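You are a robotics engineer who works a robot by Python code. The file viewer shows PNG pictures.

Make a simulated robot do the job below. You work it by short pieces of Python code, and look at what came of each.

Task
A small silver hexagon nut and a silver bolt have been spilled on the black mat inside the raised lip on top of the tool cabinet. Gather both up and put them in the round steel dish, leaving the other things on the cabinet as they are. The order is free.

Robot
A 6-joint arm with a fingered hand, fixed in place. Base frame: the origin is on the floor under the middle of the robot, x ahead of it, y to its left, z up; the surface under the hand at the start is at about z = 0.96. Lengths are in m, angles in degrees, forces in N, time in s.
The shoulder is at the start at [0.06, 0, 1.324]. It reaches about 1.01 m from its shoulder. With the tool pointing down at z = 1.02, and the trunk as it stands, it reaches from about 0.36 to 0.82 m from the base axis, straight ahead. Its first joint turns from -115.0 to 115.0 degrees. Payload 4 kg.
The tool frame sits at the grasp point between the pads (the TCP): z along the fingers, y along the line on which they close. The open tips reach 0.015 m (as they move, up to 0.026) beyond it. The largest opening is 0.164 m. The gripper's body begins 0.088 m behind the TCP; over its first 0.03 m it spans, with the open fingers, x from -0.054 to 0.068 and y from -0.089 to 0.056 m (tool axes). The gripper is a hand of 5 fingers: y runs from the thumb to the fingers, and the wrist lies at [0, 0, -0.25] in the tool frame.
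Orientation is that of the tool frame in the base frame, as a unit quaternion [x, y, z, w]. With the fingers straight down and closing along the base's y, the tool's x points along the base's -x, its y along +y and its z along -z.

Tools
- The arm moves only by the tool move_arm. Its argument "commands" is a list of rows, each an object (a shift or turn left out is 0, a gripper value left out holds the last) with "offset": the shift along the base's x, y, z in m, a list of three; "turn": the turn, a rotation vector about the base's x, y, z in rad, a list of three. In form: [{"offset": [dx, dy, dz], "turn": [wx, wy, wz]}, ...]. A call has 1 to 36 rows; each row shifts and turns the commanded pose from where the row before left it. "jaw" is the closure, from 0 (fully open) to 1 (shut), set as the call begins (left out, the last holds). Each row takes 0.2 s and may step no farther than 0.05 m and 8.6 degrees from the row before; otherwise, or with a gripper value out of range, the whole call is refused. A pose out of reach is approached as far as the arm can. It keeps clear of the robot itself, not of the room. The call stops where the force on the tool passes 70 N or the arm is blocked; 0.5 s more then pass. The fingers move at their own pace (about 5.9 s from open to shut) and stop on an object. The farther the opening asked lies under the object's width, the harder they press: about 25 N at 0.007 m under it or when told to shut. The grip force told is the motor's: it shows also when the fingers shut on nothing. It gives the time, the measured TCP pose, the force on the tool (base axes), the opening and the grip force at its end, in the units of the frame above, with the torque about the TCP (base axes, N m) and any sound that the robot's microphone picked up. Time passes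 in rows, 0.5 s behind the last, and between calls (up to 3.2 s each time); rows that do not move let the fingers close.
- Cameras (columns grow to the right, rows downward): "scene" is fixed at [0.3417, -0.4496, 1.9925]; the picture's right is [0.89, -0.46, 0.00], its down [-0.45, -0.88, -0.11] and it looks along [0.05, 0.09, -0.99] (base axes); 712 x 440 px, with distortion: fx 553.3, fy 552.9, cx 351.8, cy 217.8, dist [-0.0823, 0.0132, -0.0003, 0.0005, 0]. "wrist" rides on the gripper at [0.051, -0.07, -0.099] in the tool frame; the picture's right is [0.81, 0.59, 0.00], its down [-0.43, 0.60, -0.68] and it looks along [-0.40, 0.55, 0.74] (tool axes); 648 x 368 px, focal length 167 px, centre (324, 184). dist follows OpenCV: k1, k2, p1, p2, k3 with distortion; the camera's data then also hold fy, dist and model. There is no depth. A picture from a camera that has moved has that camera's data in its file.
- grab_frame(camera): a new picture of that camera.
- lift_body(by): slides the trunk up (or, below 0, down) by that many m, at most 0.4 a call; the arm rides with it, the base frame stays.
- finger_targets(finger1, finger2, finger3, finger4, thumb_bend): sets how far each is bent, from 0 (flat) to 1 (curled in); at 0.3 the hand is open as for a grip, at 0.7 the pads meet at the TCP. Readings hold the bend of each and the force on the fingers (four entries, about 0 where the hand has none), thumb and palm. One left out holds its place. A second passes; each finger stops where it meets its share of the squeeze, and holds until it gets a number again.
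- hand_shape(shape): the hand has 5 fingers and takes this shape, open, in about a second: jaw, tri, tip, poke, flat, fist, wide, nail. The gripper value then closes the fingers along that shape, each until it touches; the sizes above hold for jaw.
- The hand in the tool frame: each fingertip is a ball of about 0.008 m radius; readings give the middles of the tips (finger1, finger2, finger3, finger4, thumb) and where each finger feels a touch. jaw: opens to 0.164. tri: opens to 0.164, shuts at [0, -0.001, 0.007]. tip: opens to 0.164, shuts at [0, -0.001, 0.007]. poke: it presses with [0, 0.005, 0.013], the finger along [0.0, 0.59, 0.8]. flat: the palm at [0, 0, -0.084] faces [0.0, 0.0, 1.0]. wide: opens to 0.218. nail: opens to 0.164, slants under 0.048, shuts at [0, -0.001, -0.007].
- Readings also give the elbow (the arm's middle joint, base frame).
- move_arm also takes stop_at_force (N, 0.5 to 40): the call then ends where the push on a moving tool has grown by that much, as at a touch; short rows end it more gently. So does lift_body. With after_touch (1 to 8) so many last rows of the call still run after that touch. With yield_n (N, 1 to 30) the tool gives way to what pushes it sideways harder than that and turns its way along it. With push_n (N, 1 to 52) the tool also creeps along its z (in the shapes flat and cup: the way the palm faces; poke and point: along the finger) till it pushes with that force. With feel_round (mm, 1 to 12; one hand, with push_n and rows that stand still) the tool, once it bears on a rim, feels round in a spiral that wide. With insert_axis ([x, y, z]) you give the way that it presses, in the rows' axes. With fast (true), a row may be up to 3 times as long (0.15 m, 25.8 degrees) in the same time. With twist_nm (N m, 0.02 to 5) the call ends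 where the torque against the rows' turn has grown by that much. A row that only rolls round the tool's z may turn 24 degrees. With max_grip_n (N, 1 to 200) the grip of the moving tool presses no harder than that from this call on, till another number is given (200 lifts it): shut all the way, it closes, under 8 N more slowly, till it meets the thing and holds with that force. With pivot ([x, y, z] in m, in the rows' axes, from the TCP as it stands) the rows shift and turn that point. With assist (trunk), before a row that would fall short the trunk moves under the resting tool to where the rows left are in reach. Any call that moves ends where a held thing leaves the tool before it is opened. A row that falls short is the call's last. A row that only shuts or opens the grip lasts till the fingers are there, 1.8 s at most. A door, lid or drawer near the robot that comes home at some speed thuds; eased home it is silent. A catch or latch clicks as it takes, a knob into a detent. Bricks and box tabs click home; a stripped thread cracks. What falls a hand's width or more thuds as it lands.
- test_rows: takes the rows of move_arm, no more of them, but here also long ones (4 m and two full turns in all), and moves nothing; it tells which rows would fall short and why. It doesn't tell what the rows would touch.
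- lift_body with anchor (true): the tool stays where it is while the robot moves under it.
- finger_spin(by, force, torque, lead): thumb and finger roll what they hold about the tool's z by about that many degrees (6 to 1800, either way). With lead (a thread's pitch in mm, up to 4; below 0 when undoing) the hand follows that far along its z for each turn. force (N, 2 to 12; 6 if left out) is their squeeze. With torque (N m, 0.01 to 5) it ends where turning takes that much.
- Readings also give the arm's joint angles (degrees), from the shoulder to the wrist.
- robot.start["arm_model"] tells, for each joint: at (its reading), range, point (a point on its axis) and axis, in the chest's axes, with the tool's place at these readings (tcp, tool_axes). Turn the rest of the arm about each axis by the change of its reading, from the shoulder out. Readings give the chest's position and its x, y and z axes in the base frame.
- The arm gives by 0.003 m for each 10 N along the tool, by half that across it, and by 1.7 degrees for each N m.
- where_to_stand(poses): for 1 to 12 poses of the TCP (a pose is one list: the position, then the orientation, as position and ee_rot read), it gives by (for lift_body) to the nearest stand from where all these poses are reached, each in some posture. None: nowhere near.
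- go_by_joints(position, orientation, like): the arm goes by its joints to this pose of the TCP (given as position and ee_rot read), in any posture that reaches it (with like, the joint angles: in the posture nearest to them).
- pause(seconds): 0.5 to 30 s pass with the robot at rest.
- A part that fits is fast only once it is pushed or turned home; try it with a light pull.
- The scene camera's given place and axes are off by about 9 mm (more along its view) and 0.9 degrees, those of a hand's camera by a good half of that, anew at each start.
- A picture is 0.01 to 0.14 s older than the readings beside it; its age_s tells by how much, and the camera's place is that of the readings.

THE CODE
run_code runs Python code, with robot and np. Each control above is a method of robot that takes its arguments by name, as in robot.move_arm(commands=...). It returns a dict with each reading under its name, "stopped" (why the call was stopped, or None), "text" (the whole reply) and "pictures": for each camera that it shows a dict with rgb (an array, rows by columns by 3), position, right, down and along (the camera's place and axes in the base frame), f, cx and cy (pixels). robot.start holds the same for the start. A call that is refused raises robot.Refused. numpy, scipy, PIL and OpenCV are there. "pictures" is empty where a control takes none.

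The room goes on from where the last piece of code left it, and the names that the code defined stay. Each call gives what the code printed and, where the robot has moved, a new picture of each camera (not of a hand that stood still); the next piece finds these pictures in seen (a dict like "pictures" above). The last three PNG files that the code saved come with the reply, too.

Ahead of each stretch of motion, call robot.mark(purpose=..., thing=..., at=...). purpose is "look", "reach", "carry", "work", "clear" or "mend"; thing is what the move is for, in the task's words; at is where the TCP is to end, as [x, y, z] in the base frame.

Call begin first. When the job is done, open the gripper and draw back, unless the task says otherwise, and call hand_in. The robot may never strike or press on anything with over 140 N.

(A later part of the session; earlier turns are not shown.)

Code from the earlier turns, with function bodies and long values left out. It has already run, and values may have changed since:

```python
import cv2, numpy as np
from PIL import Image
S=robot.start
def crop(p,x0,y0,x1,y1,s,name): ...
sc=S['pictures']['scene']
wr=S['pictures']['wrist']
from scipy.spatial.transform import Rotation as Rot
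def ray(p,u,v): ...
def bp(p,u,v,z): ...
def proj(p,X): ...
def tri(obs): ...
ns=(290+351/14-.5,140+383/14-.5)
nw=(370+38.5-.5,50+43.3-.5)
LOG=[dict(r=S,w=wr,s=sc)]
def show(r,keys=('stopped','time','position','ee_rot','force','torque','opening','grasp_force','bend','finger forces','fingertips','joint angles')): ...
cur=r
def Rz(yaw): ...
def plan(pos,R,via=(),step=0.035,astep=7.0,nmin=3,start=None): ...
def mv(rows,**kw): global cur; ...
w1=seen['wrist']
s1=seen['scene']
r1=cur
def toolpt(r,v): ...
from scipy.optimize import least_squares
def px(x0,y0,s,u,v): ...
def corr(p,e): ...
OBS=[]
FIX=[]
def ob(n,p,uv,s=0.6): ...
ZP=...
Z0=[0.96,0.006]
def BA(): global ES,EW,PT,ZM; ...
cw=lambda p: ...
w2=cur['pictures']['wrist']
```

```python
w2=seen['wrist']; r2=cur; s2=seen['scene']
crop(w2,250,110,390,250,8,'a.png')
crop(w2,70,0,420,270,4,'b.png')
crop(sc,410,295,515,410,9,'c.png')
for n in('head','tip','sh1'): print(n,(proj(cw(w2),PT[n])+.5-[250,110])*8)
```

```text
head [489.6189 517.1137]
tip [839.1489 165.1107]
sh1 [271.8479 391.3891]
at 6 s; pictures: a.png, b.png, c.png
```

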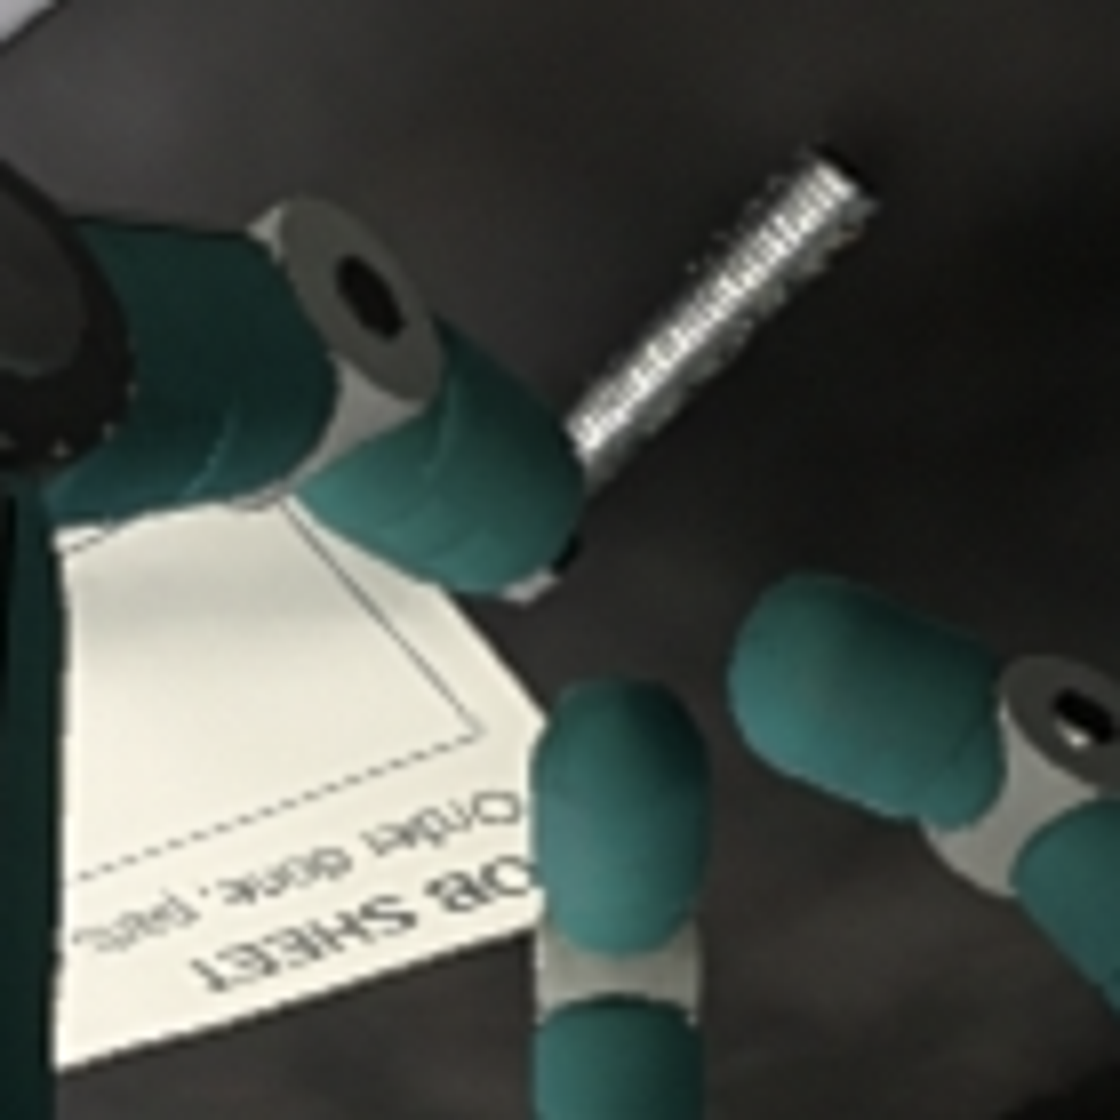

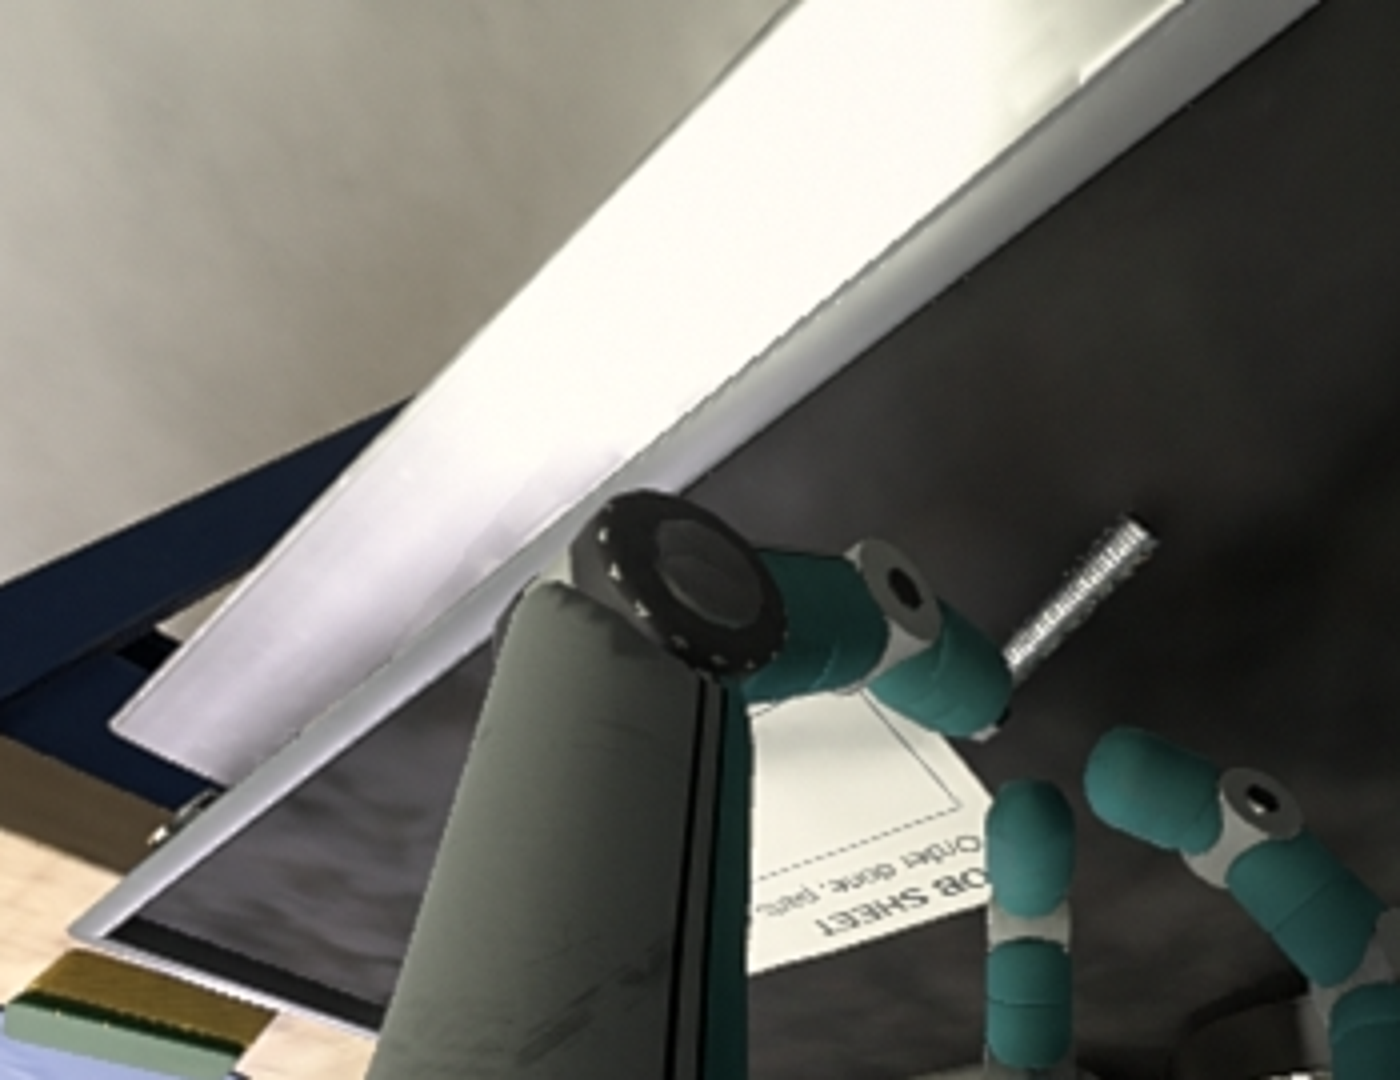

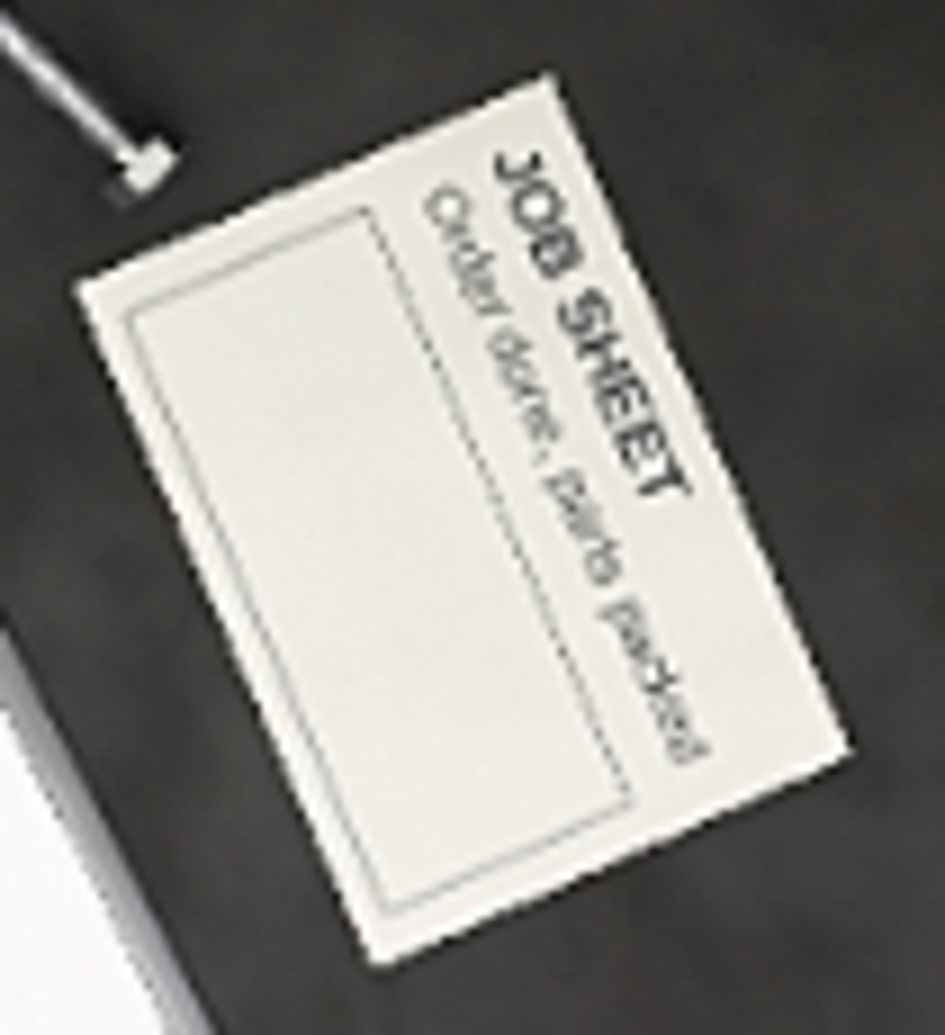

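```python
ob('tip',w2,px(250,110,8,848,172),.8)
ob('box2',w2,px(250,110,8,482,733),.4); ob('box2',sc,px(410,295,9,362,207),.4); ob('box2',w1,px(270,70,7,267,545),.6)
ob('box1',sc,px(410,295,9,125,316),.4); ob('box1',w1,px(270,70,7,174,300),.4)
ob('cin2',w1,px(80,0,4,102,578),.7); ob('cin2',w2,px(70,0,4,102,939),.7)
ob('h2',w1,px(80,0,4,155,389),.7); ob('h2',w2,px(70,0,4,107,727),.7)
ZP.update(box1=(.0005,.0005),box2=(.0005,.0005),cin2=(.014,.005))
BA()
for uv in [(105,939),(690,492),(1320,2)]: print('lip in',bp(cw(w2),*px(70,0,4,*uv),PT['cin2'][2]))
print([toolpt(cur,t) for t in cur['fingertips']])
```

```text
ES [-0.0001 -0.004   0.0161 -0.0025 -0.0206  0.0019] 
EW [-0.0006 -0.0026  0.0058 -0.0057 -0.0008 -0.0007] [0.0008 0.0009 0.0021 0.004  0.0043 0.0042] 
z 0.9629832975503375 0.0019264054115336606 cost 10.383390778778224
box1 [ 0.3956 -0.5814  0.9635] [0.0013 0.0011 0.002 ]
box2 [ 0.4483 -0.5842  0.9635] [0.0014 0.0011 0.0019]
cfar [ 0.7872 -0.1914  0.9758] [0.0043 0.0032 0.0051]
cin [ 0.3432 -0.2006  0.976 ] [0.0018 0.0021 0.0043]
cin2 [ 0.3478 -0.8573  0.9712] [0.0021 0.0041 0.0025]
h2 [ 0.3065 -0.8177  0.9295] [0.002 0.004 0.003]
handle [ 0.3016 -0.235   0.9035] [0.0026 0.005  0.0224]
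head [ 0.4121 -0.5574  0.9702] [0.0014 0.0011 0.0022]
nut [ 0.3553 -0.2261  0.9711] [0.0016 0.0016 0.0027]
sh1 [ 0.3889 -0.5713  0.9635] [0.0012 0.001  0.002 ]
sh3 [ 0.38   -0.7192  0.9635] [0.0016 0.0018 0.002 ]
strap1 [ 0.5047 -0.3865  1.0407] [0.0142 0.0062 0.0787]
tip [ 0.3961 -0.5059  0.9672] [0.0012 0.0009 0.0021]
[-0.  -0.7  1.6 -0.2 -1.7  0.2 -0.2 -0.9  1.4 -0.9 -0.1 -0.1  0.5 -0.1
  0.1 -0.2  0.1 -0.   0.3  0.   0.3 -0.4 -0.  -0.8  0.3 -0.1 -0.  -0.1
  0.   0.3 -0.2  0.5  0.4  0.8 -0.1 -0.  -0.6 -0.2  0.  -0.   0.1 -0.5
  0.6  0.4  0.3  0.  -0.2  0.  -0.8 -0.6 -0.5 -0.1  0.1  0.2  0.   0.2
 -0.4 -0.3 -0.  -0.   0.2  0.2  0.1 -0.3  0.1 -0.2 -0.6  0.3  0.5  0.9
 -0.5  0.3 -0.2 -0.5  0.6 -0.2 -0.2  0.  -0.8 -0.5 -0.2 -0.1  0.6  0.6
 -0.9 -0.   0.   0.1  0.3  0.2 -0.2 -0.2 -0.1 -0.  -1.2]
lip in [ 0.3484 -0.856   0.9712]
lip in [ 0.3466 -0.5718  0.9712]
lip in [ 0.3452 -0.4609  0.9712]
[array([ 0.362 , -0.431 ,  1.0037]), array([ 0.4204, -0.5266,  1.0007]), array([ 0.4222, -0.5489,  1.0011]), array([ 0.3793, -0.6523,  1.0028]), array([ 0.3876, -0.5408,  1.0006])]
at 6 s; pictures: none, as the robot has not moved
```

```python
rows=[dict(offset=[.001,-.0005,-.008]),dict(offset=[.001,-.0005,-.008]),dict(offset=[0,0,-.005]),dict(offset=[0,0,-.003])]+[dict(offset=[0,0,-.0012])]*11
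mv(rows,stop_at_force=2.5)
```

```text
time: 10.2
position: [0.4083, -0.5401, 0.9609]
ee_rot: [0.677, 0.736, 0.001, 0.0]
force: [0.9, 0.4, 1.8]
torque: [-0.02, -0.02, 0.04]
opening: 0.0224
grasp_force: 0.1
shape: nail
bend: [0.0, 0.71, 0.71, 0.0, 0.59]
finger forces: [0.0, 0.3, 0.4, 0.0, 0.4, 0.0]
fingertips: [[0.1109, -0.0354, -0.0092], [0.0109, 0.0151, -0.0065], [-0.0114, 0.0151, -0.0069], [-0.111, -0.036, -0.0089], [-0.0006, -0.0187, -0.0064]]
touch: [-, -, [-0.0121, 0.0153, -0.0006], -, [-0.0002, -0.0189, 0.0]]
joint angles: [57.2, 60.1, 0.0, 74.1, 0.2, 45.8, -62.1]
elbow: [0.2383, -0.2724, 1.4686]
joints allow a turn about the tool's z of: [230.0, -110.0]
trunk travel left (down, up): [-0.852, 0.138]
chest position: [0.0014, -0.0025, 1.3239]
chest axes: [[1.0, 0.0, -0.0011], [0.0, 1.0, 0.0013], [0.0011, -0.0013, 1.0]]
stopped in row 15: the force on the tool changed by as much as was asked; the commanded pose now lies on the row's line, as far along as the tool got
at 10 s; pictures: scene, wrist
```

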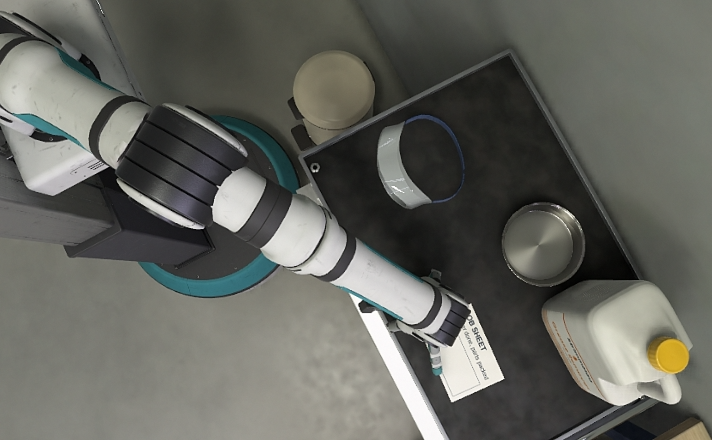

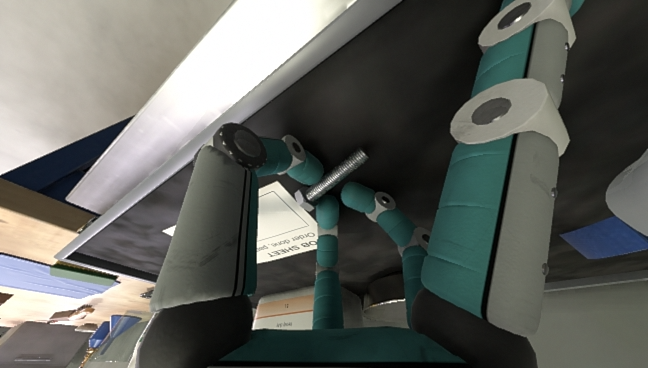

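```python
w3=seen['wrist']; r3=cur
crop(w3,250,110,390,250,8,'a.png')
mv([dict(offset=[0,0,0])]*6,jaw=1.0,max_grip_n=5,push_n=3)
```

```text
time: 12.2
position: [0.4091, -0.541, 0.9619]
ee_rot: [0.677, 0.736, -0.001, -0.001]
force: [-1.2, 0.0, 5.7]
mean force: [-0.22, 0.6, 3.97]
torque: [-0.22, 0.19, -0.01]
opening: 0.0083
grasp_force: 5.4
shape: nail
bend: [0.12, 0.73, 0.73, 0.11, 0.62]
finger forces: [2.0, 3.0, 3.1, 0.1, 4.5, 0.0]
fingertips: [[0.105, -0.0344, -0.0045], [0.0074, 0.0101, -0.0065], [-0.0071, 0.0099, -0.0068], [-0.1064, -0.0348, -0.0048], [-0.0001, -0.0127, -0.0065]]
touch: [[0.1049, -0.034, 0.0023], [0.0058, 0.0039, -0.007], [-0.0044, 0.0051, -0.007], -, [-0.0006, -0.0058, -0.0084]]
joint angles: [57.1, 60.0, 0.0, 74.0, -0.3, 45.9, -61.7]
elbow: [0.2344, -0.2734, 1.4668]
joints allow a turn about the tool's z of: [230.0, -110.0]
trunk travel left (down, up): [-0.852, 0.138]
chest position: [0.001, -0.0019, 1.324]
chest axes: [[1.0, 0.0, -0.0008], [0.0, 1.0, 0.0009], [0.0008, -0.0009, 1.0]]
at 12 s; pictures: scene, wrist, a.png
```

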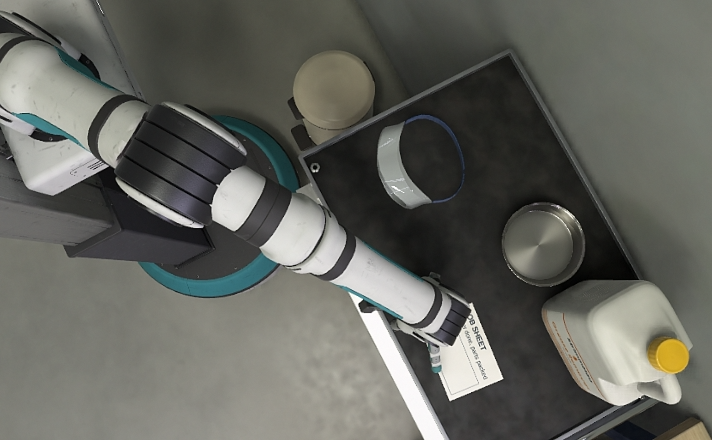

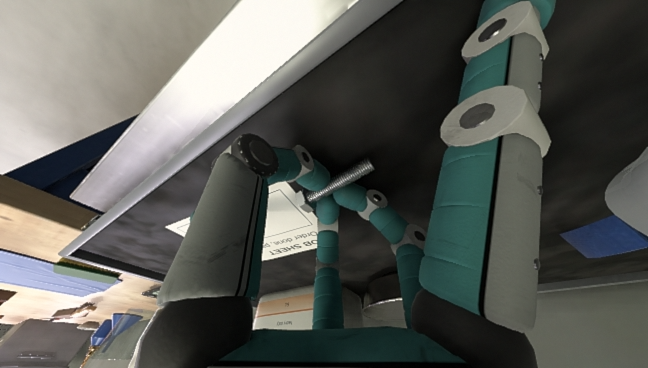

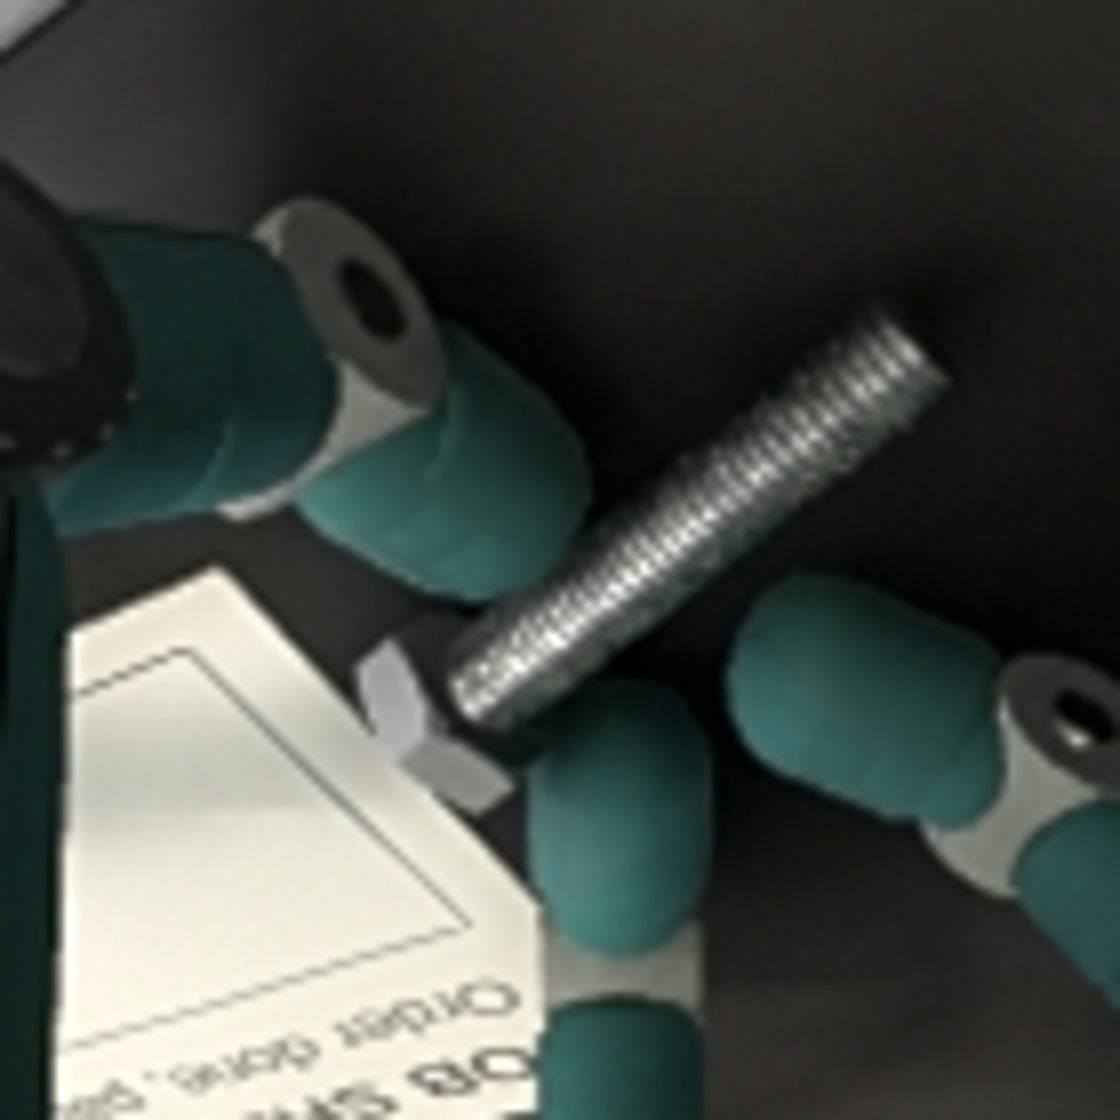

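```python
w4=seen['wrist']; r4=cur; s4=seen['scene']
ob('tip',w3,px(250,110,8,915,335),1.0); ob('sh1',w3,px(250,110,8,218,564),.4); ob('box1',w3,px(250,110,8,187,648),.4); ob('box2',w3,px(250,110,8,470,925),.4)
Z0[:]=[0.9605,0.0006]
BA()
def totool(r,p):
    Ri=Rot.from_quat(r['ee_rot']).inv(); q=dict(p); q['position']=Ri.apply(p['position']-np.array(r['position']))
    for k in('right','down','along'): q[k]=Ri.apply(p[k])
    return q
wt=totool(r4,cw(w4))
def onplane(ang,off,u,v):
    a=np.radians(ang); e=np.array([np.cos(a),np.sin(a),0]); n=np.array([-e[1],e[0],0]); o,d=ray(wt,u,v)
    n=n*np.sign(n@o); X=o+d*(off-n@o)/(n@d); return np.round([X@e,X[2]],4)
print('thumb',[onplane(-90,.011,*uv) for uv in[(259,155),(305,159)]])
print('f1',[onplane(-18,.011,*uv) for uv in[(477,116),(492,31)]])
print('f2',[onplane(54,.010,*uv) for uv in[(376,198),(418,234)]])
crop(w4,140,0,570,368,3,'a.png')
# dish
c0=bp(cw(sc),*px(490,190,8,390,437),ZM+.002); print('dish',c0)
for h in(.02,.03,.04):
    P=np.array([bp(cw(sc),*px(490,190,8,*uv),ZM+h) for uv in[(95,425),(765,445),(420,95),(440,777)]]); print(h,P.mean(0),np.linalg.norm(P-P.mean(0),axis=1))
    P=np.array([bp(cw(wr),*px(100,0,4,*uv),ZM+h) for uv in[(97,30),(125,155),(200,268),(250,313),(440,62),(385,0)]]); print(np.linalg.norm(P[:,:2]-c0[:2],axis=1))
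for d in (0,.02,.03,.04,.05):
    p=c0+[-.737*d,.675*d,.012]
    print(d,robot.where_to_stand(poses=[[*p,*Rz(0).as_quat()]])['text'])
    print(robot.test_rows(commands=plan(p,Rz(0)))['text'])
```

```text
ES [-0.0021 -0.0047  0.0158 -0.0035 -0.0178  0.0022] 
EW [-0.0002 -0.0024  0.007  -0.0034 -0.0038 -0.0033] [0.0008 0.0007 0.0013 0.0032 0.004  0.004 ] 
z 0.9606319728936094 0.0005684614609418327 cost 13.10215627564024
box1 [ 0.3961 -0.5824  0.961 ] [0.0009 0.0008 0.0007]
box2 [ 0.4494 -0.5855  0.9613] [0.001  0.0008 0.0007]
cfar [ 0.7892 -0.1916  0.9735] [0.004  0.003  0.0046]
cin [ 0.3439 -0.2006  0.9732] [0.0016 0.002  0.0039]
cin2 [ 0.3482 -0.8595  0.9705] [0.002  0.0039 0.0022]
h2 [ 0.3066 -0.8196  0.9288] [0.0019 0.0038 0.0027]
handle [ 0.3023 -0.2351  0.8999] [0.0025 0.0049 0.0224]
head [ 0.4128 -0.5583  0.9678] [0.0011 0.0009 0.0011]
nut [ 0.3561 -0.2263  0.9687] [0.0015 0.0015 0.002 ]
sh1 [ 0.3894 -0.5723  0.961 ] [0.0009 0.0008 0.0007]
sh3 [ 0.3806 -0.7212  0.9612] [0.0014 0.0014 0.0008]
strap1 [ 0.5044 -0.3873  1.0457] [0.0149 0.0061 0.0811]
tip [ 0.3968 -0.5068  0.9651] [0.001  0.0008 0.0011]
[-0.3 -0.8  1.6 -0.3 -1.5  0.2 -0.1 -0.8  1.7 -0.6 -0.6 -0.6  0.2 -0.1
  0.1 -0.1  0.1  0.   0.3  0.1  0.4 -0.4 -0.  -0.8  0.3 -0.1 -0.  -0.1
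  0.   0.4 -0.2  0.   0.9  0.8 -0.3 -0.1 -0.6 -0.5  0.  -0.1 -0.1 -0.4
  0.9  0.7  0.1  0.  -0.2 -0.  -0.8 -1.4 -0.6 -0.7 -0.3  0.6 -0.  -0.
 -0.1 -0.5 -0.1 -0.1 -0.   0.3  0.2 -0.3 -0.1 -0.1 -0.4  0.2  0.3  0.9
 -0.5  0.1  0.3  0.   0.3  0.6 -0.2  0.9 -0.5  0.3 -0.2 -0.6  0.6 -0.3
 -0.2 -0.2 -1.  -0.3  0.1 -0.1  0.9  0.4 -0.9 -0.3  0.1  0.   0.5  0.2
 -0.3 -0.2 -0.3  0.4 -0.8]
thumb [array([ 0.055 , -0.0446]), array([ 0.034 , -0.0222])]
f1 [array([ 0.075 , -0.0525]), array([ 0.0932, -0.0289])]
f2 [array([ 0.0316, -0.0175]), array([ 0.0542, -0.0399])]
dish [ 0.6569 -0.5427  0.9626]
0.02 [ 0.6599 -0.5447  0.9806] [0.0766 0.0768 0.0774 0.0771]
[0.0865 0.0915 0.0927 0.0904 0.0717 0.0726]
0.03 [ 0.6568 -0.5437  0.9906] [0.0758 0.076  0.0766 0.0763]
[0.0793 0.0828 0.084  0.0825 0.0756 0.0754]
0.04 [ 0.6536 -0.5427  1.0006] [0.0751 0.0753 0.0759 0.0755]
[0.0723 0.0741 0.0755 0.0747 0.0797 0.0785]
0 by: None
would fall short: row 7, 8, 9, 10 (row 7: the arm is stretched; short by 0.008 m and 0.0 degrees; no clear posture reaches the last pose from here; it does with the tool turned by [-21.0, -21.0, 0.0] degrees about the base axes; with assist the robot looks for a place from which the rows are in reach)
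fingertips at the last pose, as now bent (base frame): [[0.623, -0.438, 0.977], [0.667, -0.535, 0.98], [0.667, -0.549, 0.98], [0.622, -0.649, 0.978], [0.645, -0.543, 0.98]]
0.02 by: None
would fall short: row 7, 8, 9 (row 7: the arm is stretched; short by 0.007 m and 0.0 degrees; no clear posture reaches the last pose from here; it does with the tool turned by [-21.0, -21.0, 0.0] degrees about the base axes; with assist the robot looks for a place from which the rows are in reach)
fingertips at the last pose, as now bent (base frame): [[0.608, -0.424, 0.977], [0.652, -0.522, 0.98], [0.652, -0.536, 0.98], [0.607, -0.635, 0.978], [0.63, -0.529, 0.98]]
0.03 by: None
would fall short: row 8, 9 (row 8: the arm is stretched; short by 0.017 m and 0.0 degrees; no clear posture reaches the last pose from here; it does with the tool turned by [0.0, -30.0, 0.0] degrees about the base axes; with assist the robot looks for a place from which the rows are in reach)
fingertips at the last pose, as now bent (base frame): [[0.601, -0.417, 0.977], [0.645, -0.515, 0.98], [0.645, -0.529, 0.98], [0.6, -0.628, 0.978], [0.623, -0.522, 0.98]]
0.04 by: None
would fall short: row 9 (row 9: the arm is stretched; short by 0.014 m and 0.0 degrees; no clear posture reaches the last pose from here; it does with the tool turned by [0.0, -30.0, 0.0] degrees about the base axes; with assist the robot looks for a place from which the rows are in reach)
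fingertips at the last pose, as now bent (base frame): [[0.593, -0.411, 0.977], [0.637, -0.509, 0.98], [0.637, -0.523, 0.98], [0.593, -0.622, 0.978], [0.615, -0.516, 0.98]]
0.05 by: None
every row is in reach
fingertips at the last pose, as now bent (base frame): [[0.586, -0.404, 0.977], [0.63, -0.502, 0.98], [0.63, -0.516, 0.98], [0.585, -0.615, 0.978], [0.608, -0.509, 0.98]]
at 12 s; pictures: scene, wrist, a.png
```

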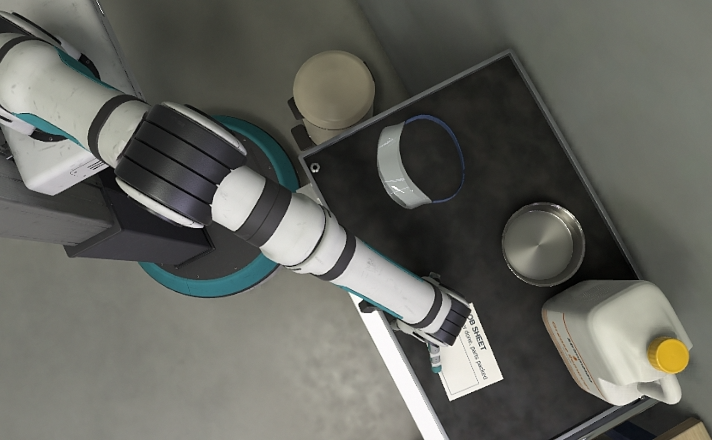

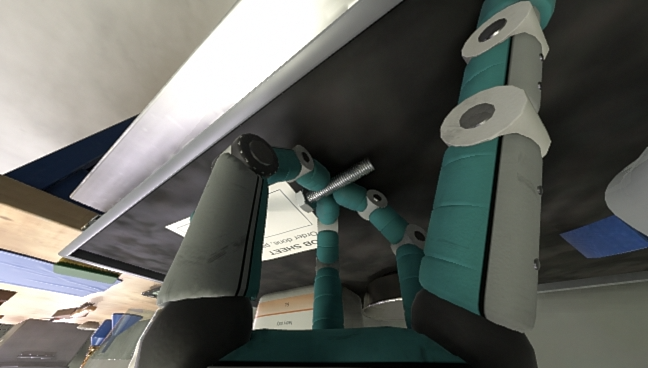

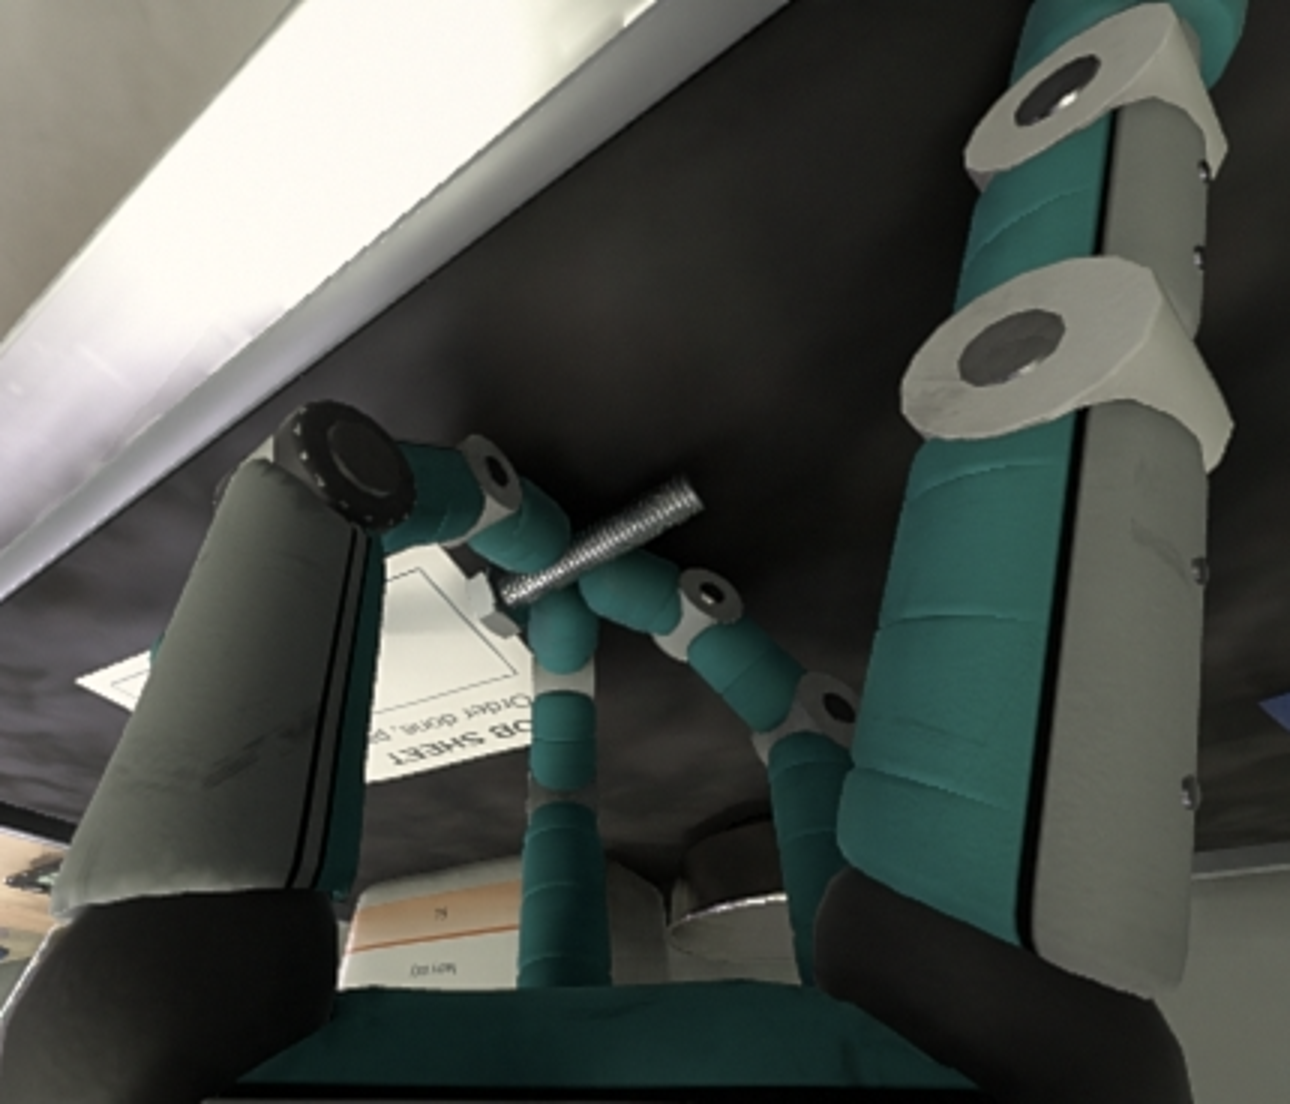

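```python
def fing(ang,pts,rad):
    a=np.radians(ang); out=[]
    for i in range(len(pts)-1):
        for t in np.linspace(0,1,10):
            r,z=np.array(pts[i])*(1-t)+np.array(pts[i+1])*t
            out.append([r*np.cos(a),r*np.sin(a),z,rad[i]*(1-t)+rad[i+1]*t])
    return out
rad=[.013,.012,.0105,.008]
HM=[]
for a in(54,126,-90):
    HM+=fing(a,[(.04,-.095),(.055,-.043),(.033,-.02),(.012,-.0065)],rad)+fing(a,[(.04,-.095),(.064,-.047),(.041,-.022),(.02,-.0065)],rad)
NP=len(HM)
for a in(-18,198):
    HM+=fing(a,[(.04,-.095),(.075,-.0525),(.093,-.029),(.11,-.0045)],rad)+fing(a,[(.04,-.095),(.077,-.054),(.097,-.031),(.116,-.009)],rad)
HM+=[[.051,-.07,-.105,.025]]+[[0,0,z,.06] for z in(-.14,-.18,-.22,-.25)]
HM=np.array(HM)
DC=np.array([.656,-.543]); SH=np.array([.06,0,1.324])
def Rt(yaw,tilt,dirn=-42.5):
    a=np.radians(dirn); return Rot.from_rotvec(np.radians(tilt)*np.array([np.sin(a),-np.cos(a),0]))*Rz(yaw)
def clear(p,R):
    X=p+R.apply(HM[:,:3]); rr=np.linalg.norm(X[:,:2]-DC,axis=1); h=X[:,2]-ZM
    A=np.array([.064,0]);B=np.array([.075,.036]); Q=np.c_[rr,h]; t=np.clip((Q-A)@(B-A)/((B-A)@(B-A)),0,1)
    d=np.linalg.norm(Q-A-t[:,None]*(B-A),axis=1)-HM[:,3]-.001
    can=np.linalg.norm(np.maximum(0,np.maximum([.60,-.86,.9]-X,X-[.75,-.64,1.27])),axis=1)-HM[:,3]
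    return dict(dishP=d[:NP].min(),dishI=d[NP:].min(),can=can.min(),mat=(h-HM[:,3])[NP:].min(),floor=(h-HM[:,3])[:NP].min()-.002,reach=np.linalg.norm(p+R.apply([0,0,-.25])-SH))
out=[]
for yaw in(-60,-50,-42,-35,-25,-15):
  for tilt in(10,12,14,16,18):
    for dx in np.arange(-.025,.011,.005):
      for dy in np.arange(-.01,.026,.005):
        p=np.r_[DC+[dx,dy],ZM+.008]; c=clear(p,Rt(yaw,tilt))
        if c['reach']<.752: out.append((min(c['dishP'],c['dishI'],c['can']-.012,c['mat']+.005),yaw,tilt,round(dx,3),round(dy,3),{k:round(float(v),4) for k,v in c.items()}))
out.sort(key=lambda o:-o[0])
for o in out[:10]: print(o)
print(Rt(-42,14).apply([0,0,1]))
```

```text
(np.float64(-0.0053541226465555454), -50, 18, np.float64(0.005), np.float64(-0.01), {'dishP': -0.0039, 'dishI': -0.0043, 'can': 0.0225, 'mat': -0.0104, 'floor': -0.0019, 'reach': 0.7487})
(np.float64(-0.0053541226465555454), -35, 18, np.float64(0.01), np.float64(-0.005), {'dishP': -0.0037, 'dishI': -0.0036, 'can': 0.0262, 'mat': -0.0104, 'floor': -0.0019, 'reach': 0.7491})
(np.float64(-0.0054378438590863675), -42, 18, np.float64(0.01), np.float64(-0.005), {'dishP': -0.004, 'dishI': -0.0054, 'can': 0.0289, 'mat': -0.0065, 'floor': -0.002, 'reach': 0.7491})
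(np.float64(-0.0062898783954482675), -42, 18, np.float64(0.005), np.float64(-0.01), {'dishP': -0.0044, 'dishI': -0.0063, 'can': 0.0239, 'mat': -0.0065, 'floor': -0.002, 'reach': 0.7487})
(np.float64(-0.006693289112476882), -35, 18, np.float64(0.01), np.float64(0.0), {'dishP': -0.0067, 'dishI': -0.0058, 'can': 0.0302, 'mat': -0.0104, 'floor': -0.0019, 'reach': 0.7458})
(np.float64(-0.007157447272933229), -50, 18, np.float64(0.01), np.float64(-0.005), {'dishP': -0.0044, 'dishI': -0.0072, 'can': 0.0275, 'mat': -0.0104, 'floor': -0.0019, 'reach': 0.7491})
(np.float64(-0.00727190630520545), -50, 18, np.float64(0.0), np.float64(-0.01), {'dishP': -0.0073, 'dishI': -0.0061, 'can': 0.0225, 'mat': -0.0104, 'floor': -0.0019, 'reach': 0.7451})
(np.float64(-0.00742503610709422), -50, 18, np.float64(0.005), np.float64(-0.005), {'dishP': -0.0074, 'dishI': -0.0032, 'can': 0.0275, 'mat': -0.0104, 'floor': -0.0019, 'reach': 0.7454})
(np.float64(-0.007489674324482784), -42, 18, np.float64(0.01), np.float64(0.0), {'dishP': -0.0075, 'dishI': -0.0071, 'can': 0.0339, 'mat': -0.0065, 'floor': -0.002, 'reach': 0.7458})
(np.float64(-0.007497170763957184), -35, 18, np.float64(0.005), np.float64(-0.005), {'dishP': -0.0075, 'dishI': -0.0037, 'can': 0.0296, 'mat': -0.0104, 'floor': -0.0019, 'reach': 0.7454})
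[ 0.1784 -0.1634 -0.9703]
at 12 s; pictures: none, as the robot has not moved
```

```python
from scipy.optimize import minimize
def opt(yaw0,m=.004):
    def un(x): return np.r_[DC+x[:2]/1000,ZM+x[2]/1000],Rt(x[3],x[4],x[5])
    def con(x):
        c=clear(*un(x)); return 1000*np.array([c['dishP']-m,c['dishI']-m,c['can']-.02,c['mat']-.003,c['floor']-.002,.752-c['reach']])
    s=minimize(lambda x:x[2],[0,0,30,yaw0,15,-42],constraints=dict(type='ineq',fun=con),method='COBYLA',options=dict(maxiter=3000,rhobeg=3))
    print(np.round(s.x,1),np.round(con(s.x),1)); return s.x
for y in(-60,-42,-20,0,40,75,110,137): opt(y)
```

```text
[  0.   0.  27. -60.  15. -42.] [ 1.6  5.3 10.3  3.6 16.4  4.4]
[  9.3 -10.   21.  -42.1  17.6 -36.2] [0.1 0.  2.1 0.8 9.2 0.1]
[ 11.8  -6.3  20.7 -34.1  17.3 -41.1] [0.  0.  2.2 0.2 9.  0. ]
[ 12.   -2.9  21.8 -31.4  16.8 -41.7] [ 0.3 -0.  -0.   0.1 10.3 -0. ]
[  6.  -20.2  13.   89.6  21.1 -66.8] [ 0.   0.   0.   2.3  0.  -0. ]
[  6.  -20.2  13.   89.6  21.1 -66.8] [-0.  -0.   0.   2.3 -0.   0. ]
[  6.  -20.2  13.   89.6  21.1 -66.8] [-0.  -0.   0.   2.3 -0.   0. ]
[  6.3   7.5  24.4 108.5  14.4 -55.9] [ 0.   2.5  0.  18.9 14.  -0. ]
at 12 s; pictures: none, as the robot has not moved
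```

```python
RD=Rt(-38,17.5,-40.5); PD=np.r_[DC+[.009,-.005],ZM+.021]
def pathclear(rows,st=None):
    st=st or cur
    p=np.array(st['position']);R=Rot.from_quat(st['ee_rot']);cs=[]
    for w in rows:
        p=p+w['offset'];R=Rot.from_rotvec(w.get('turn',[0,0,0]))*R; c=clear(p,R); cs.append(c)
    return {k:round(float((max if k=='reach' else min)(c[k] for c in cs)),4) for k in cs[0]}
lift=[dict(offset=[0,0,z]) for z in(.005,.008,.008,.008)]
st=dict(position=np.array(cur['position'])+[0,0,.029],ee_rot=cur['ee_rot'])
PH=PD+[-.004,.004,.045]
rows=lift+plan(PH,RD,via=[st['position']+[0,0,.06],PH+[-.05,.025,.04]],step=.028,start=st)
c=pathclear(rows); t=robot.test_rows(commands=rows)['text']; print(len(rows),c,t,clear(PD,RD))
if t.startswith('every') and c['can']>.015 and min(c['dishP'],c['dishI'])>.01:
    robot.mark(purpose='carry',thing='silver bolt',at=PD.tolist())
    mv(rows)
```

```text
17 {'dishP': 0.0384, 'dishI': 0.0315, 'can': 0.0333, 'mat': 0.0029, 'floor': 0.0027, 'reach': 0.7379} every row is in reach
fingertips at the last pose, as now bent (base frame): [[0.699, -0.441, 1.017], [0.671, -0.543, 1.035], [0.663, -0.554, 1.035], [0.568, -0.606, 1.021], [0.651, -0.536, 1.028]] {'dishP': np.float64(0.0015529170064898746), 'dishI': np.float64(0.003946174871988802), 'can': np.float64(0.029262192238281425), 'mat': np.float64(0.005707693315235136), 'floor': np.float64(0.011190768295581641), 'reach': np.float64(0.7484011982080425)}
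time: 16.2
position: [0.6611, -0.5442, 1.0263]
ee_rot: [0.887, 0.435, 0.061, 0.141]
force: [0.6, 0.2, 0.0]
torque: [0.02, -0.06, -0.02]
opening: 0.0077
grasp_force: 5.3
shape: nail
bend: [0.15, 0.73, 0.73, 0.15, 0.63]
finger forces: [0.1, 3.2, 3.3, 0.0, 4.2, 0.0]
fingertips: [[0.1023, -0.033, -0.0024], [0.0074, 0.0101, -0.0065], [-0.0071, 0.0099, -0.0068], [-0.1015, -0.033, -0.0024], [0.0004, -0.0111, -0.0071]]
touch: [-, [0.0054, 0.0056, -0.003], [-0.0051, 0.0048, -0.0021], -, [-0.0004, -0.006, -0.003]]
joint angles: [42.3, 71.8, 0.0, 42.6, 0.7, 47.8, -4.9]
elbow: [0.3143, -0.2326, 1.3981]
joints allow a turn about the tool's z of: [170.0, -160.0]
trunk travel left (down, up): [-0.852, 0.138]
chest position: [0.0032, -0.0017, 1.3251]
chest axes: [[1.0, 0.0, -0.0019], [0.0, 1.0, 0.0012], [0.0019, -0.0012, 1.0]]
at 16 s; pictures: scene, wrist
```

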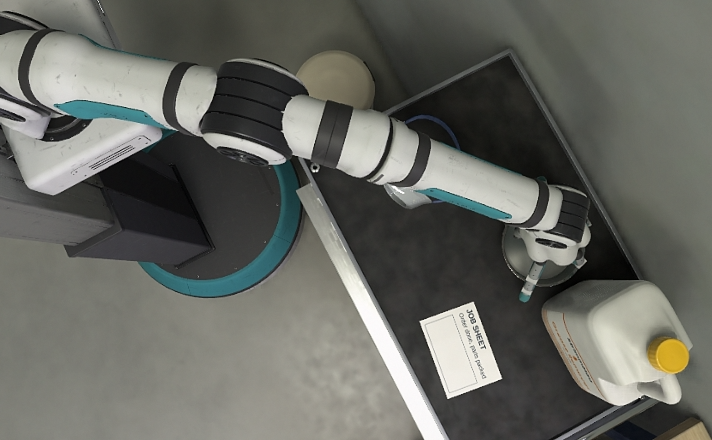

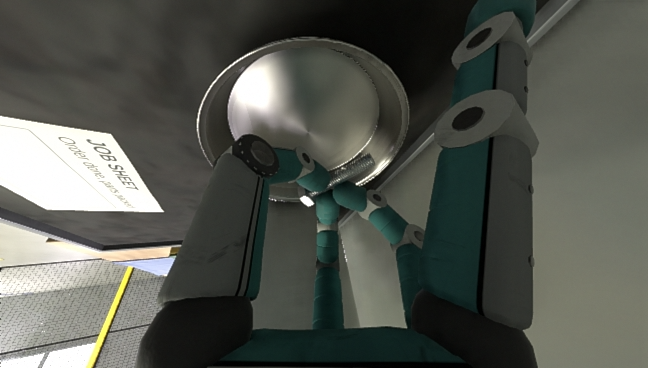

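```python
w5=seen['wrist']; r5=cur; s5=seen['scene']
def overlay(p,pts,box,s,name):
    x0,y0,x1,y1=box
    im=np.array(Image.fromarray(p['rgb']).crop(box).resize(((x1-x0)*s,(y1-y0)*s),Image.BICUBIC))
    for X in pts:
        u=(proj(cw(p),X)+.5-[x0,y0])*s
        if np.abs(u).max()<1e4: cv2.circle(im,(int(u[0]),int(u[1])),2,(255,0,0),-1)
    Image.fromarray(im).save(name)
aa=np.linspace(0,2*np.pi,60)
overlay(w5,[[DC[0]+.076*np.cos(a),DC[1]+.076*np.sin(a),ZM+.035] for a in aa]+[[*DC,ZM+.002]],(180,20,440,230),5,'a.png')
print(bp(cw(s5),420,320.5,ZM),bp(cw(s5),448,398.5,ZM),PT['sh1'],PT['sh3'])
```

```text
[ 0.3986 -0.5653  0.9606] [ 0.3786 -0.7124  0.9606] [ 0.3894 -0.5723  0.961 ] [ 0.3806 -0.7212  0.9612]
at 16 s; pictures: a.png
```

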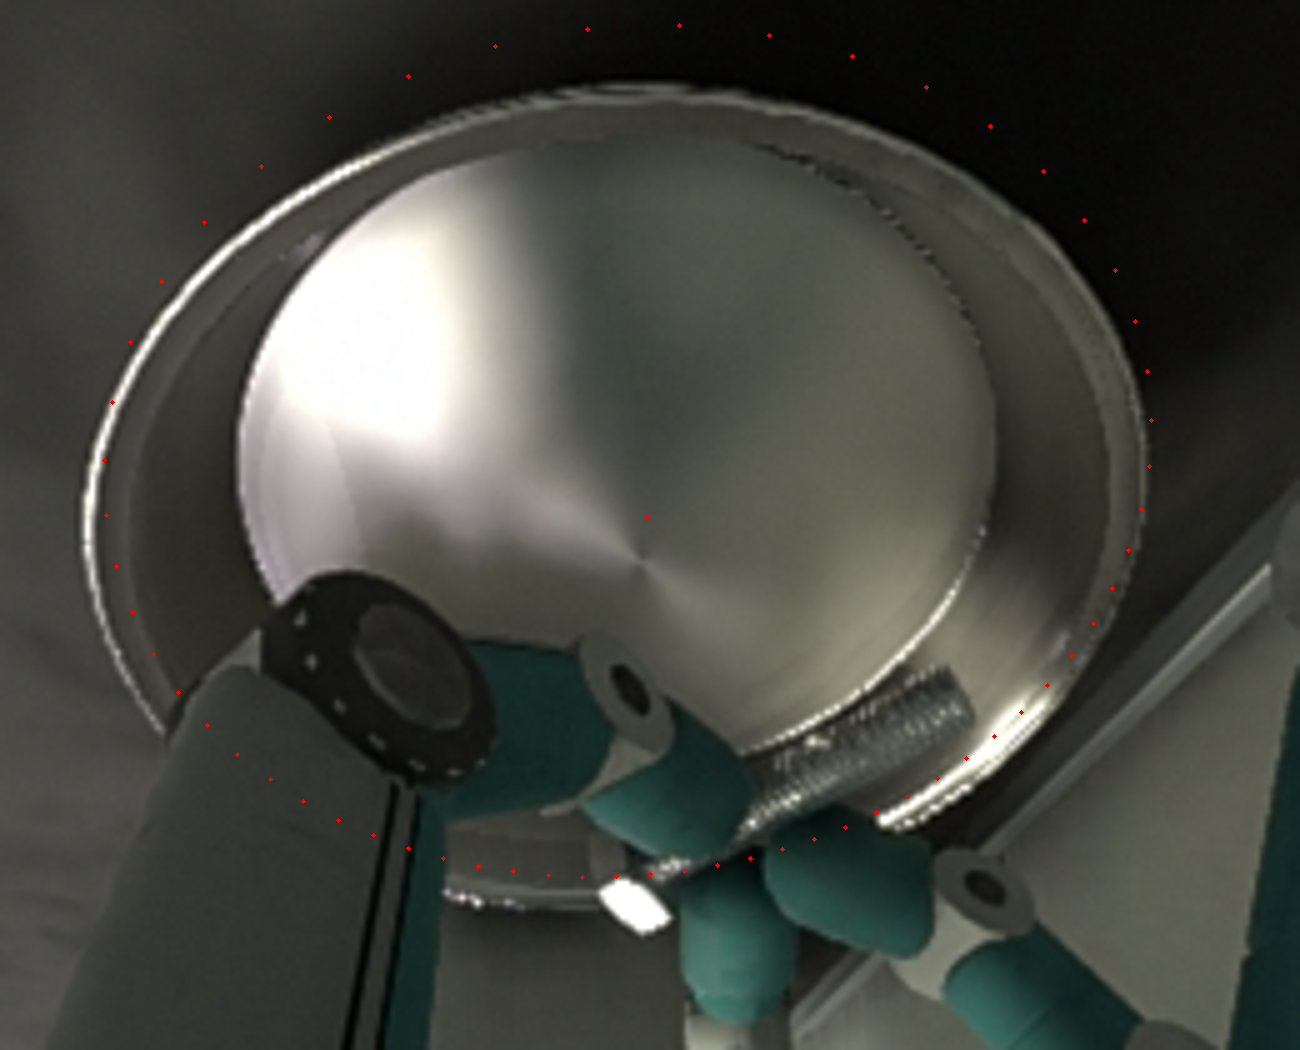

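```python
print(tri([(cw(sc),*px(490,190,8,390,437)),(cw(w5),*px(180,20,5,641,567))]))
ob('dish',sc,px(490,190,8,390,437),.5); ob('dish',w5,px(180,20,5,641,567),.5)
BA()
rim=[(w5,px(180,20,5,*uv)) for uv in[(82,520),(160,730),(220,248),(400,135),(650,82),(900,138),(1080,280),(1148,470),(1080,675),(900,830),(520,908)]]+[(sc,px(490,190,8,*uv)) for uv in[(95,425),(765,445),(420,95),(440,777)]]+[(wr,px(100,0,4,*uv)) for uv in[(97,30),(125,155),(200,268),(250,313),(440,62),(385,0)]]
f=lambda x:[np.linalg.norm(bp(cw(p),*uv,x[2])[:2]-x[:2])-x[3] for p,uv in rim]
s=least_squares(f,[*DC,1.0,.076]); print(s.x,s.fun); RIM=s.x
print([np.linalg.norm(bp(cw(w5),*px(180,20,5,*uv),PT['dish'][2])-PT['dish']) for uv in[(238,460),(996,450),(640,135),(850,700)]])
```

```text
(array([ 0.6521, -0.5411,  0.9792]), [np.float64(0.00031759500999990075), np.float64(0.0003175950100000862)])
ES [-0.0027 -0.0044  0.015  -0.0032 -0.0171  0.0022] 
EW [-0.0003 -0.0024  0.007  -0.0037 -0.004  -0.0036] [0.0008 0.0007 0.0013 0.0031 0.004  0.0039] 
z 0.9605978245763905 0.0005593742242970783 cost 13.175864766219963
box1 [ 0.3962 -0.5826  0.9609] [0.0009 0.0007 0.0007]
box2 [ 0.4496 -0.5857  0.9613] [0.0009 0.0007 0.0007]
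cfar [ 0.7899 -0.1913  0.9734] [0.0036 0.003  0.0046]
cin [ 0.344  -0.2005  0.973 ] [0.0016 0.002  0.0039]
cin2 [ 0.3483 -0.8596  0.9706] [0.002  0.0039 0.0021]
dish [ 0.6523 -0.5412  0.9792] [0.0008 0.0017 0.0026]
h2 [ 0.3067 -0.8197  0.929 ] [0.0019 0.0039 0.0026]
handle [ 0.3025 -0.2349  0.8995] [0.0025 0.0049 0.0224]
head [ 0.413  -0.5585  0.9678] [0.0011 0.0009 0.0011]
nut [ 0.3562 -0.2262  0.9686] [0.0014 0.0015 0.002 ]
sh1 [ 0.3895 -0.5724  0.961 ] [0.0009 0.0007 0.0007]
sh3 [ 0.3807 -0.7214  0.9612] [0.0014 0.0012 0.0007]
strap1 [ 0.5044 -0.3874  1.0468] [0.015  0.0061 0.0815]
tip [ 0.3969 -0.5069  0.9651] [0.0009 0.0007 0.0011]
[-0.5 -0.7  1.5 -0.3 -1.4  0.2 -0.1 -0.8  1.7 -0.6 -0.7 -0.6  0.2 -0.
  0.1 -0.   0.1  0.1  0.3  0.1  0.4 -0.5 -0.  -0.9  0.3 -0.1 -0.  -0.1
  0.   0.4 -0.2  0.1  0.9  0.7 -0.3 -0.1 -0.5 -0.5  0.  -0.1 -0.1 -0.3
  0.9  0.6  0.1  0.  -0.2 -0.  -0.8 -1.4 -0.6 -0.7 -0.2  0.5 -0.  -0.
 -0.1 -0.5 -0.1 -0.1 -0.   0.3  0.2 -0.3 -0.  -0.1 -0.4  0.2  0.4  0.8
 -0.4  0.1  0.3  0.1  0.3  0.6 -0.2  0.2 -0.1 -0.1 -0.   0.9 -0.5  0.3
 -0.1 -0.7  0.7 -0.3 -0.2 -0.2 -1.1 -0.3  0.  -0.   0.8  0.5 -1.  -0.3
  0.1 -0.   0.5  0.2 -0.3 -0.2 -0.3  0.4 -0.8]
[ 0.6529 -0.543   1.0046  0.0744] [-0.001  -0.0011 -0.0013 -0.0011 -0.0005 -0.0008 -0.0009 -0.0005 -0.0001
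  0.0003  0.0013  0.0009  0.0002  0.0016  0.0006 -0.004  -0.0008  0.0017
  0.0015  0.0029  0.0013]
[np.float64(0.06013816198856913), np.float64(0.06094106450242481), np.float64(0.060145067958376285), np.float64(0.060185019830760654)]
at 16 s; pictures: none, as the robot has not moved
```

```python
DC=np.array([.6527,-.5422])
ex=[]
for a in(-18,198): ex+=fing(a,[(.04,-.095),(.074,-.0515),(.091,-.027),(.107,-.0024)],rad)
HM=np.r_[HM,ex]
def clear(p,R):
    X=p+R.apply(HM[:,:3]); rr=np.linalg.norm(X[:,:2]-DC,axis=1); h=X[:,2]-ZM
    A=np.array([.062,.018]);B=np.array([.0735,.044]); Q=np.c_[rr,h]; t=np.clip((Q-A)@(B-A)/((B-A)@(B-A)),0,1)
    d=np.linalg.norm(Q-A-t[:,None]*(B-A),axis=1)-HM[:,3]-.001
    can=np.linalg.norm(np.maximum(0,np.maximum([.60,-.86,.9]-X,X-[.75,-.64,1.27])),axis=1)-HM[:,3]
    return dict(dishP=d[:NP].min(),dishI=d[NP:].min(),can=can.min(),mat=(h-HM[:,3])[NP:].min(),floor=(h-HM[:,3])[:NP].min()-.019,reach=np.linalg.norm(p+R.apply([0,0,-.25])-SH))
for z in(.024,.027,.03):
    b=max(((min(c['dishP'],c['dishI']),dx,dy,c) for dx in np.arange(-.01,.025,.002) for dy in np.arange(-.02,.015,.002) for c in [clear(np.r_[DC+[dx,dy],ZM+z],RD)] if c['reach']<.752),key=lambda o:o[0])
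    print(z,np.array(b[:3]),{k:round(float(v),4) for k,v in b[3].items()})
```

```text
0.024 [-0.0005  0.01   -0.008 ] {'dishP': -0.0005, 'dishI': -0.0002, 'can': 0.0271, 'mat': 0.007, 'floor': -0.0028, 'reach': 0.7478}
0.027 [ 0.0011  0.01   -0.008 ] {'dishP': 0.0011, 'dishI': 0.0014, 'can': 0.0271, 'mat': 0.01, 'floor': 0.0002, 'reach': 0.7474}
0.03 [ 0.003  0.01  -0.008] {'dishP': 0.0031, 'dishI': 0.003, 'can': 0.0271, 'mat': 0.013, 'floor': 0.0032, 'reach': 0.747}
at 16 s; pictures: none, as the robot has not moved
```

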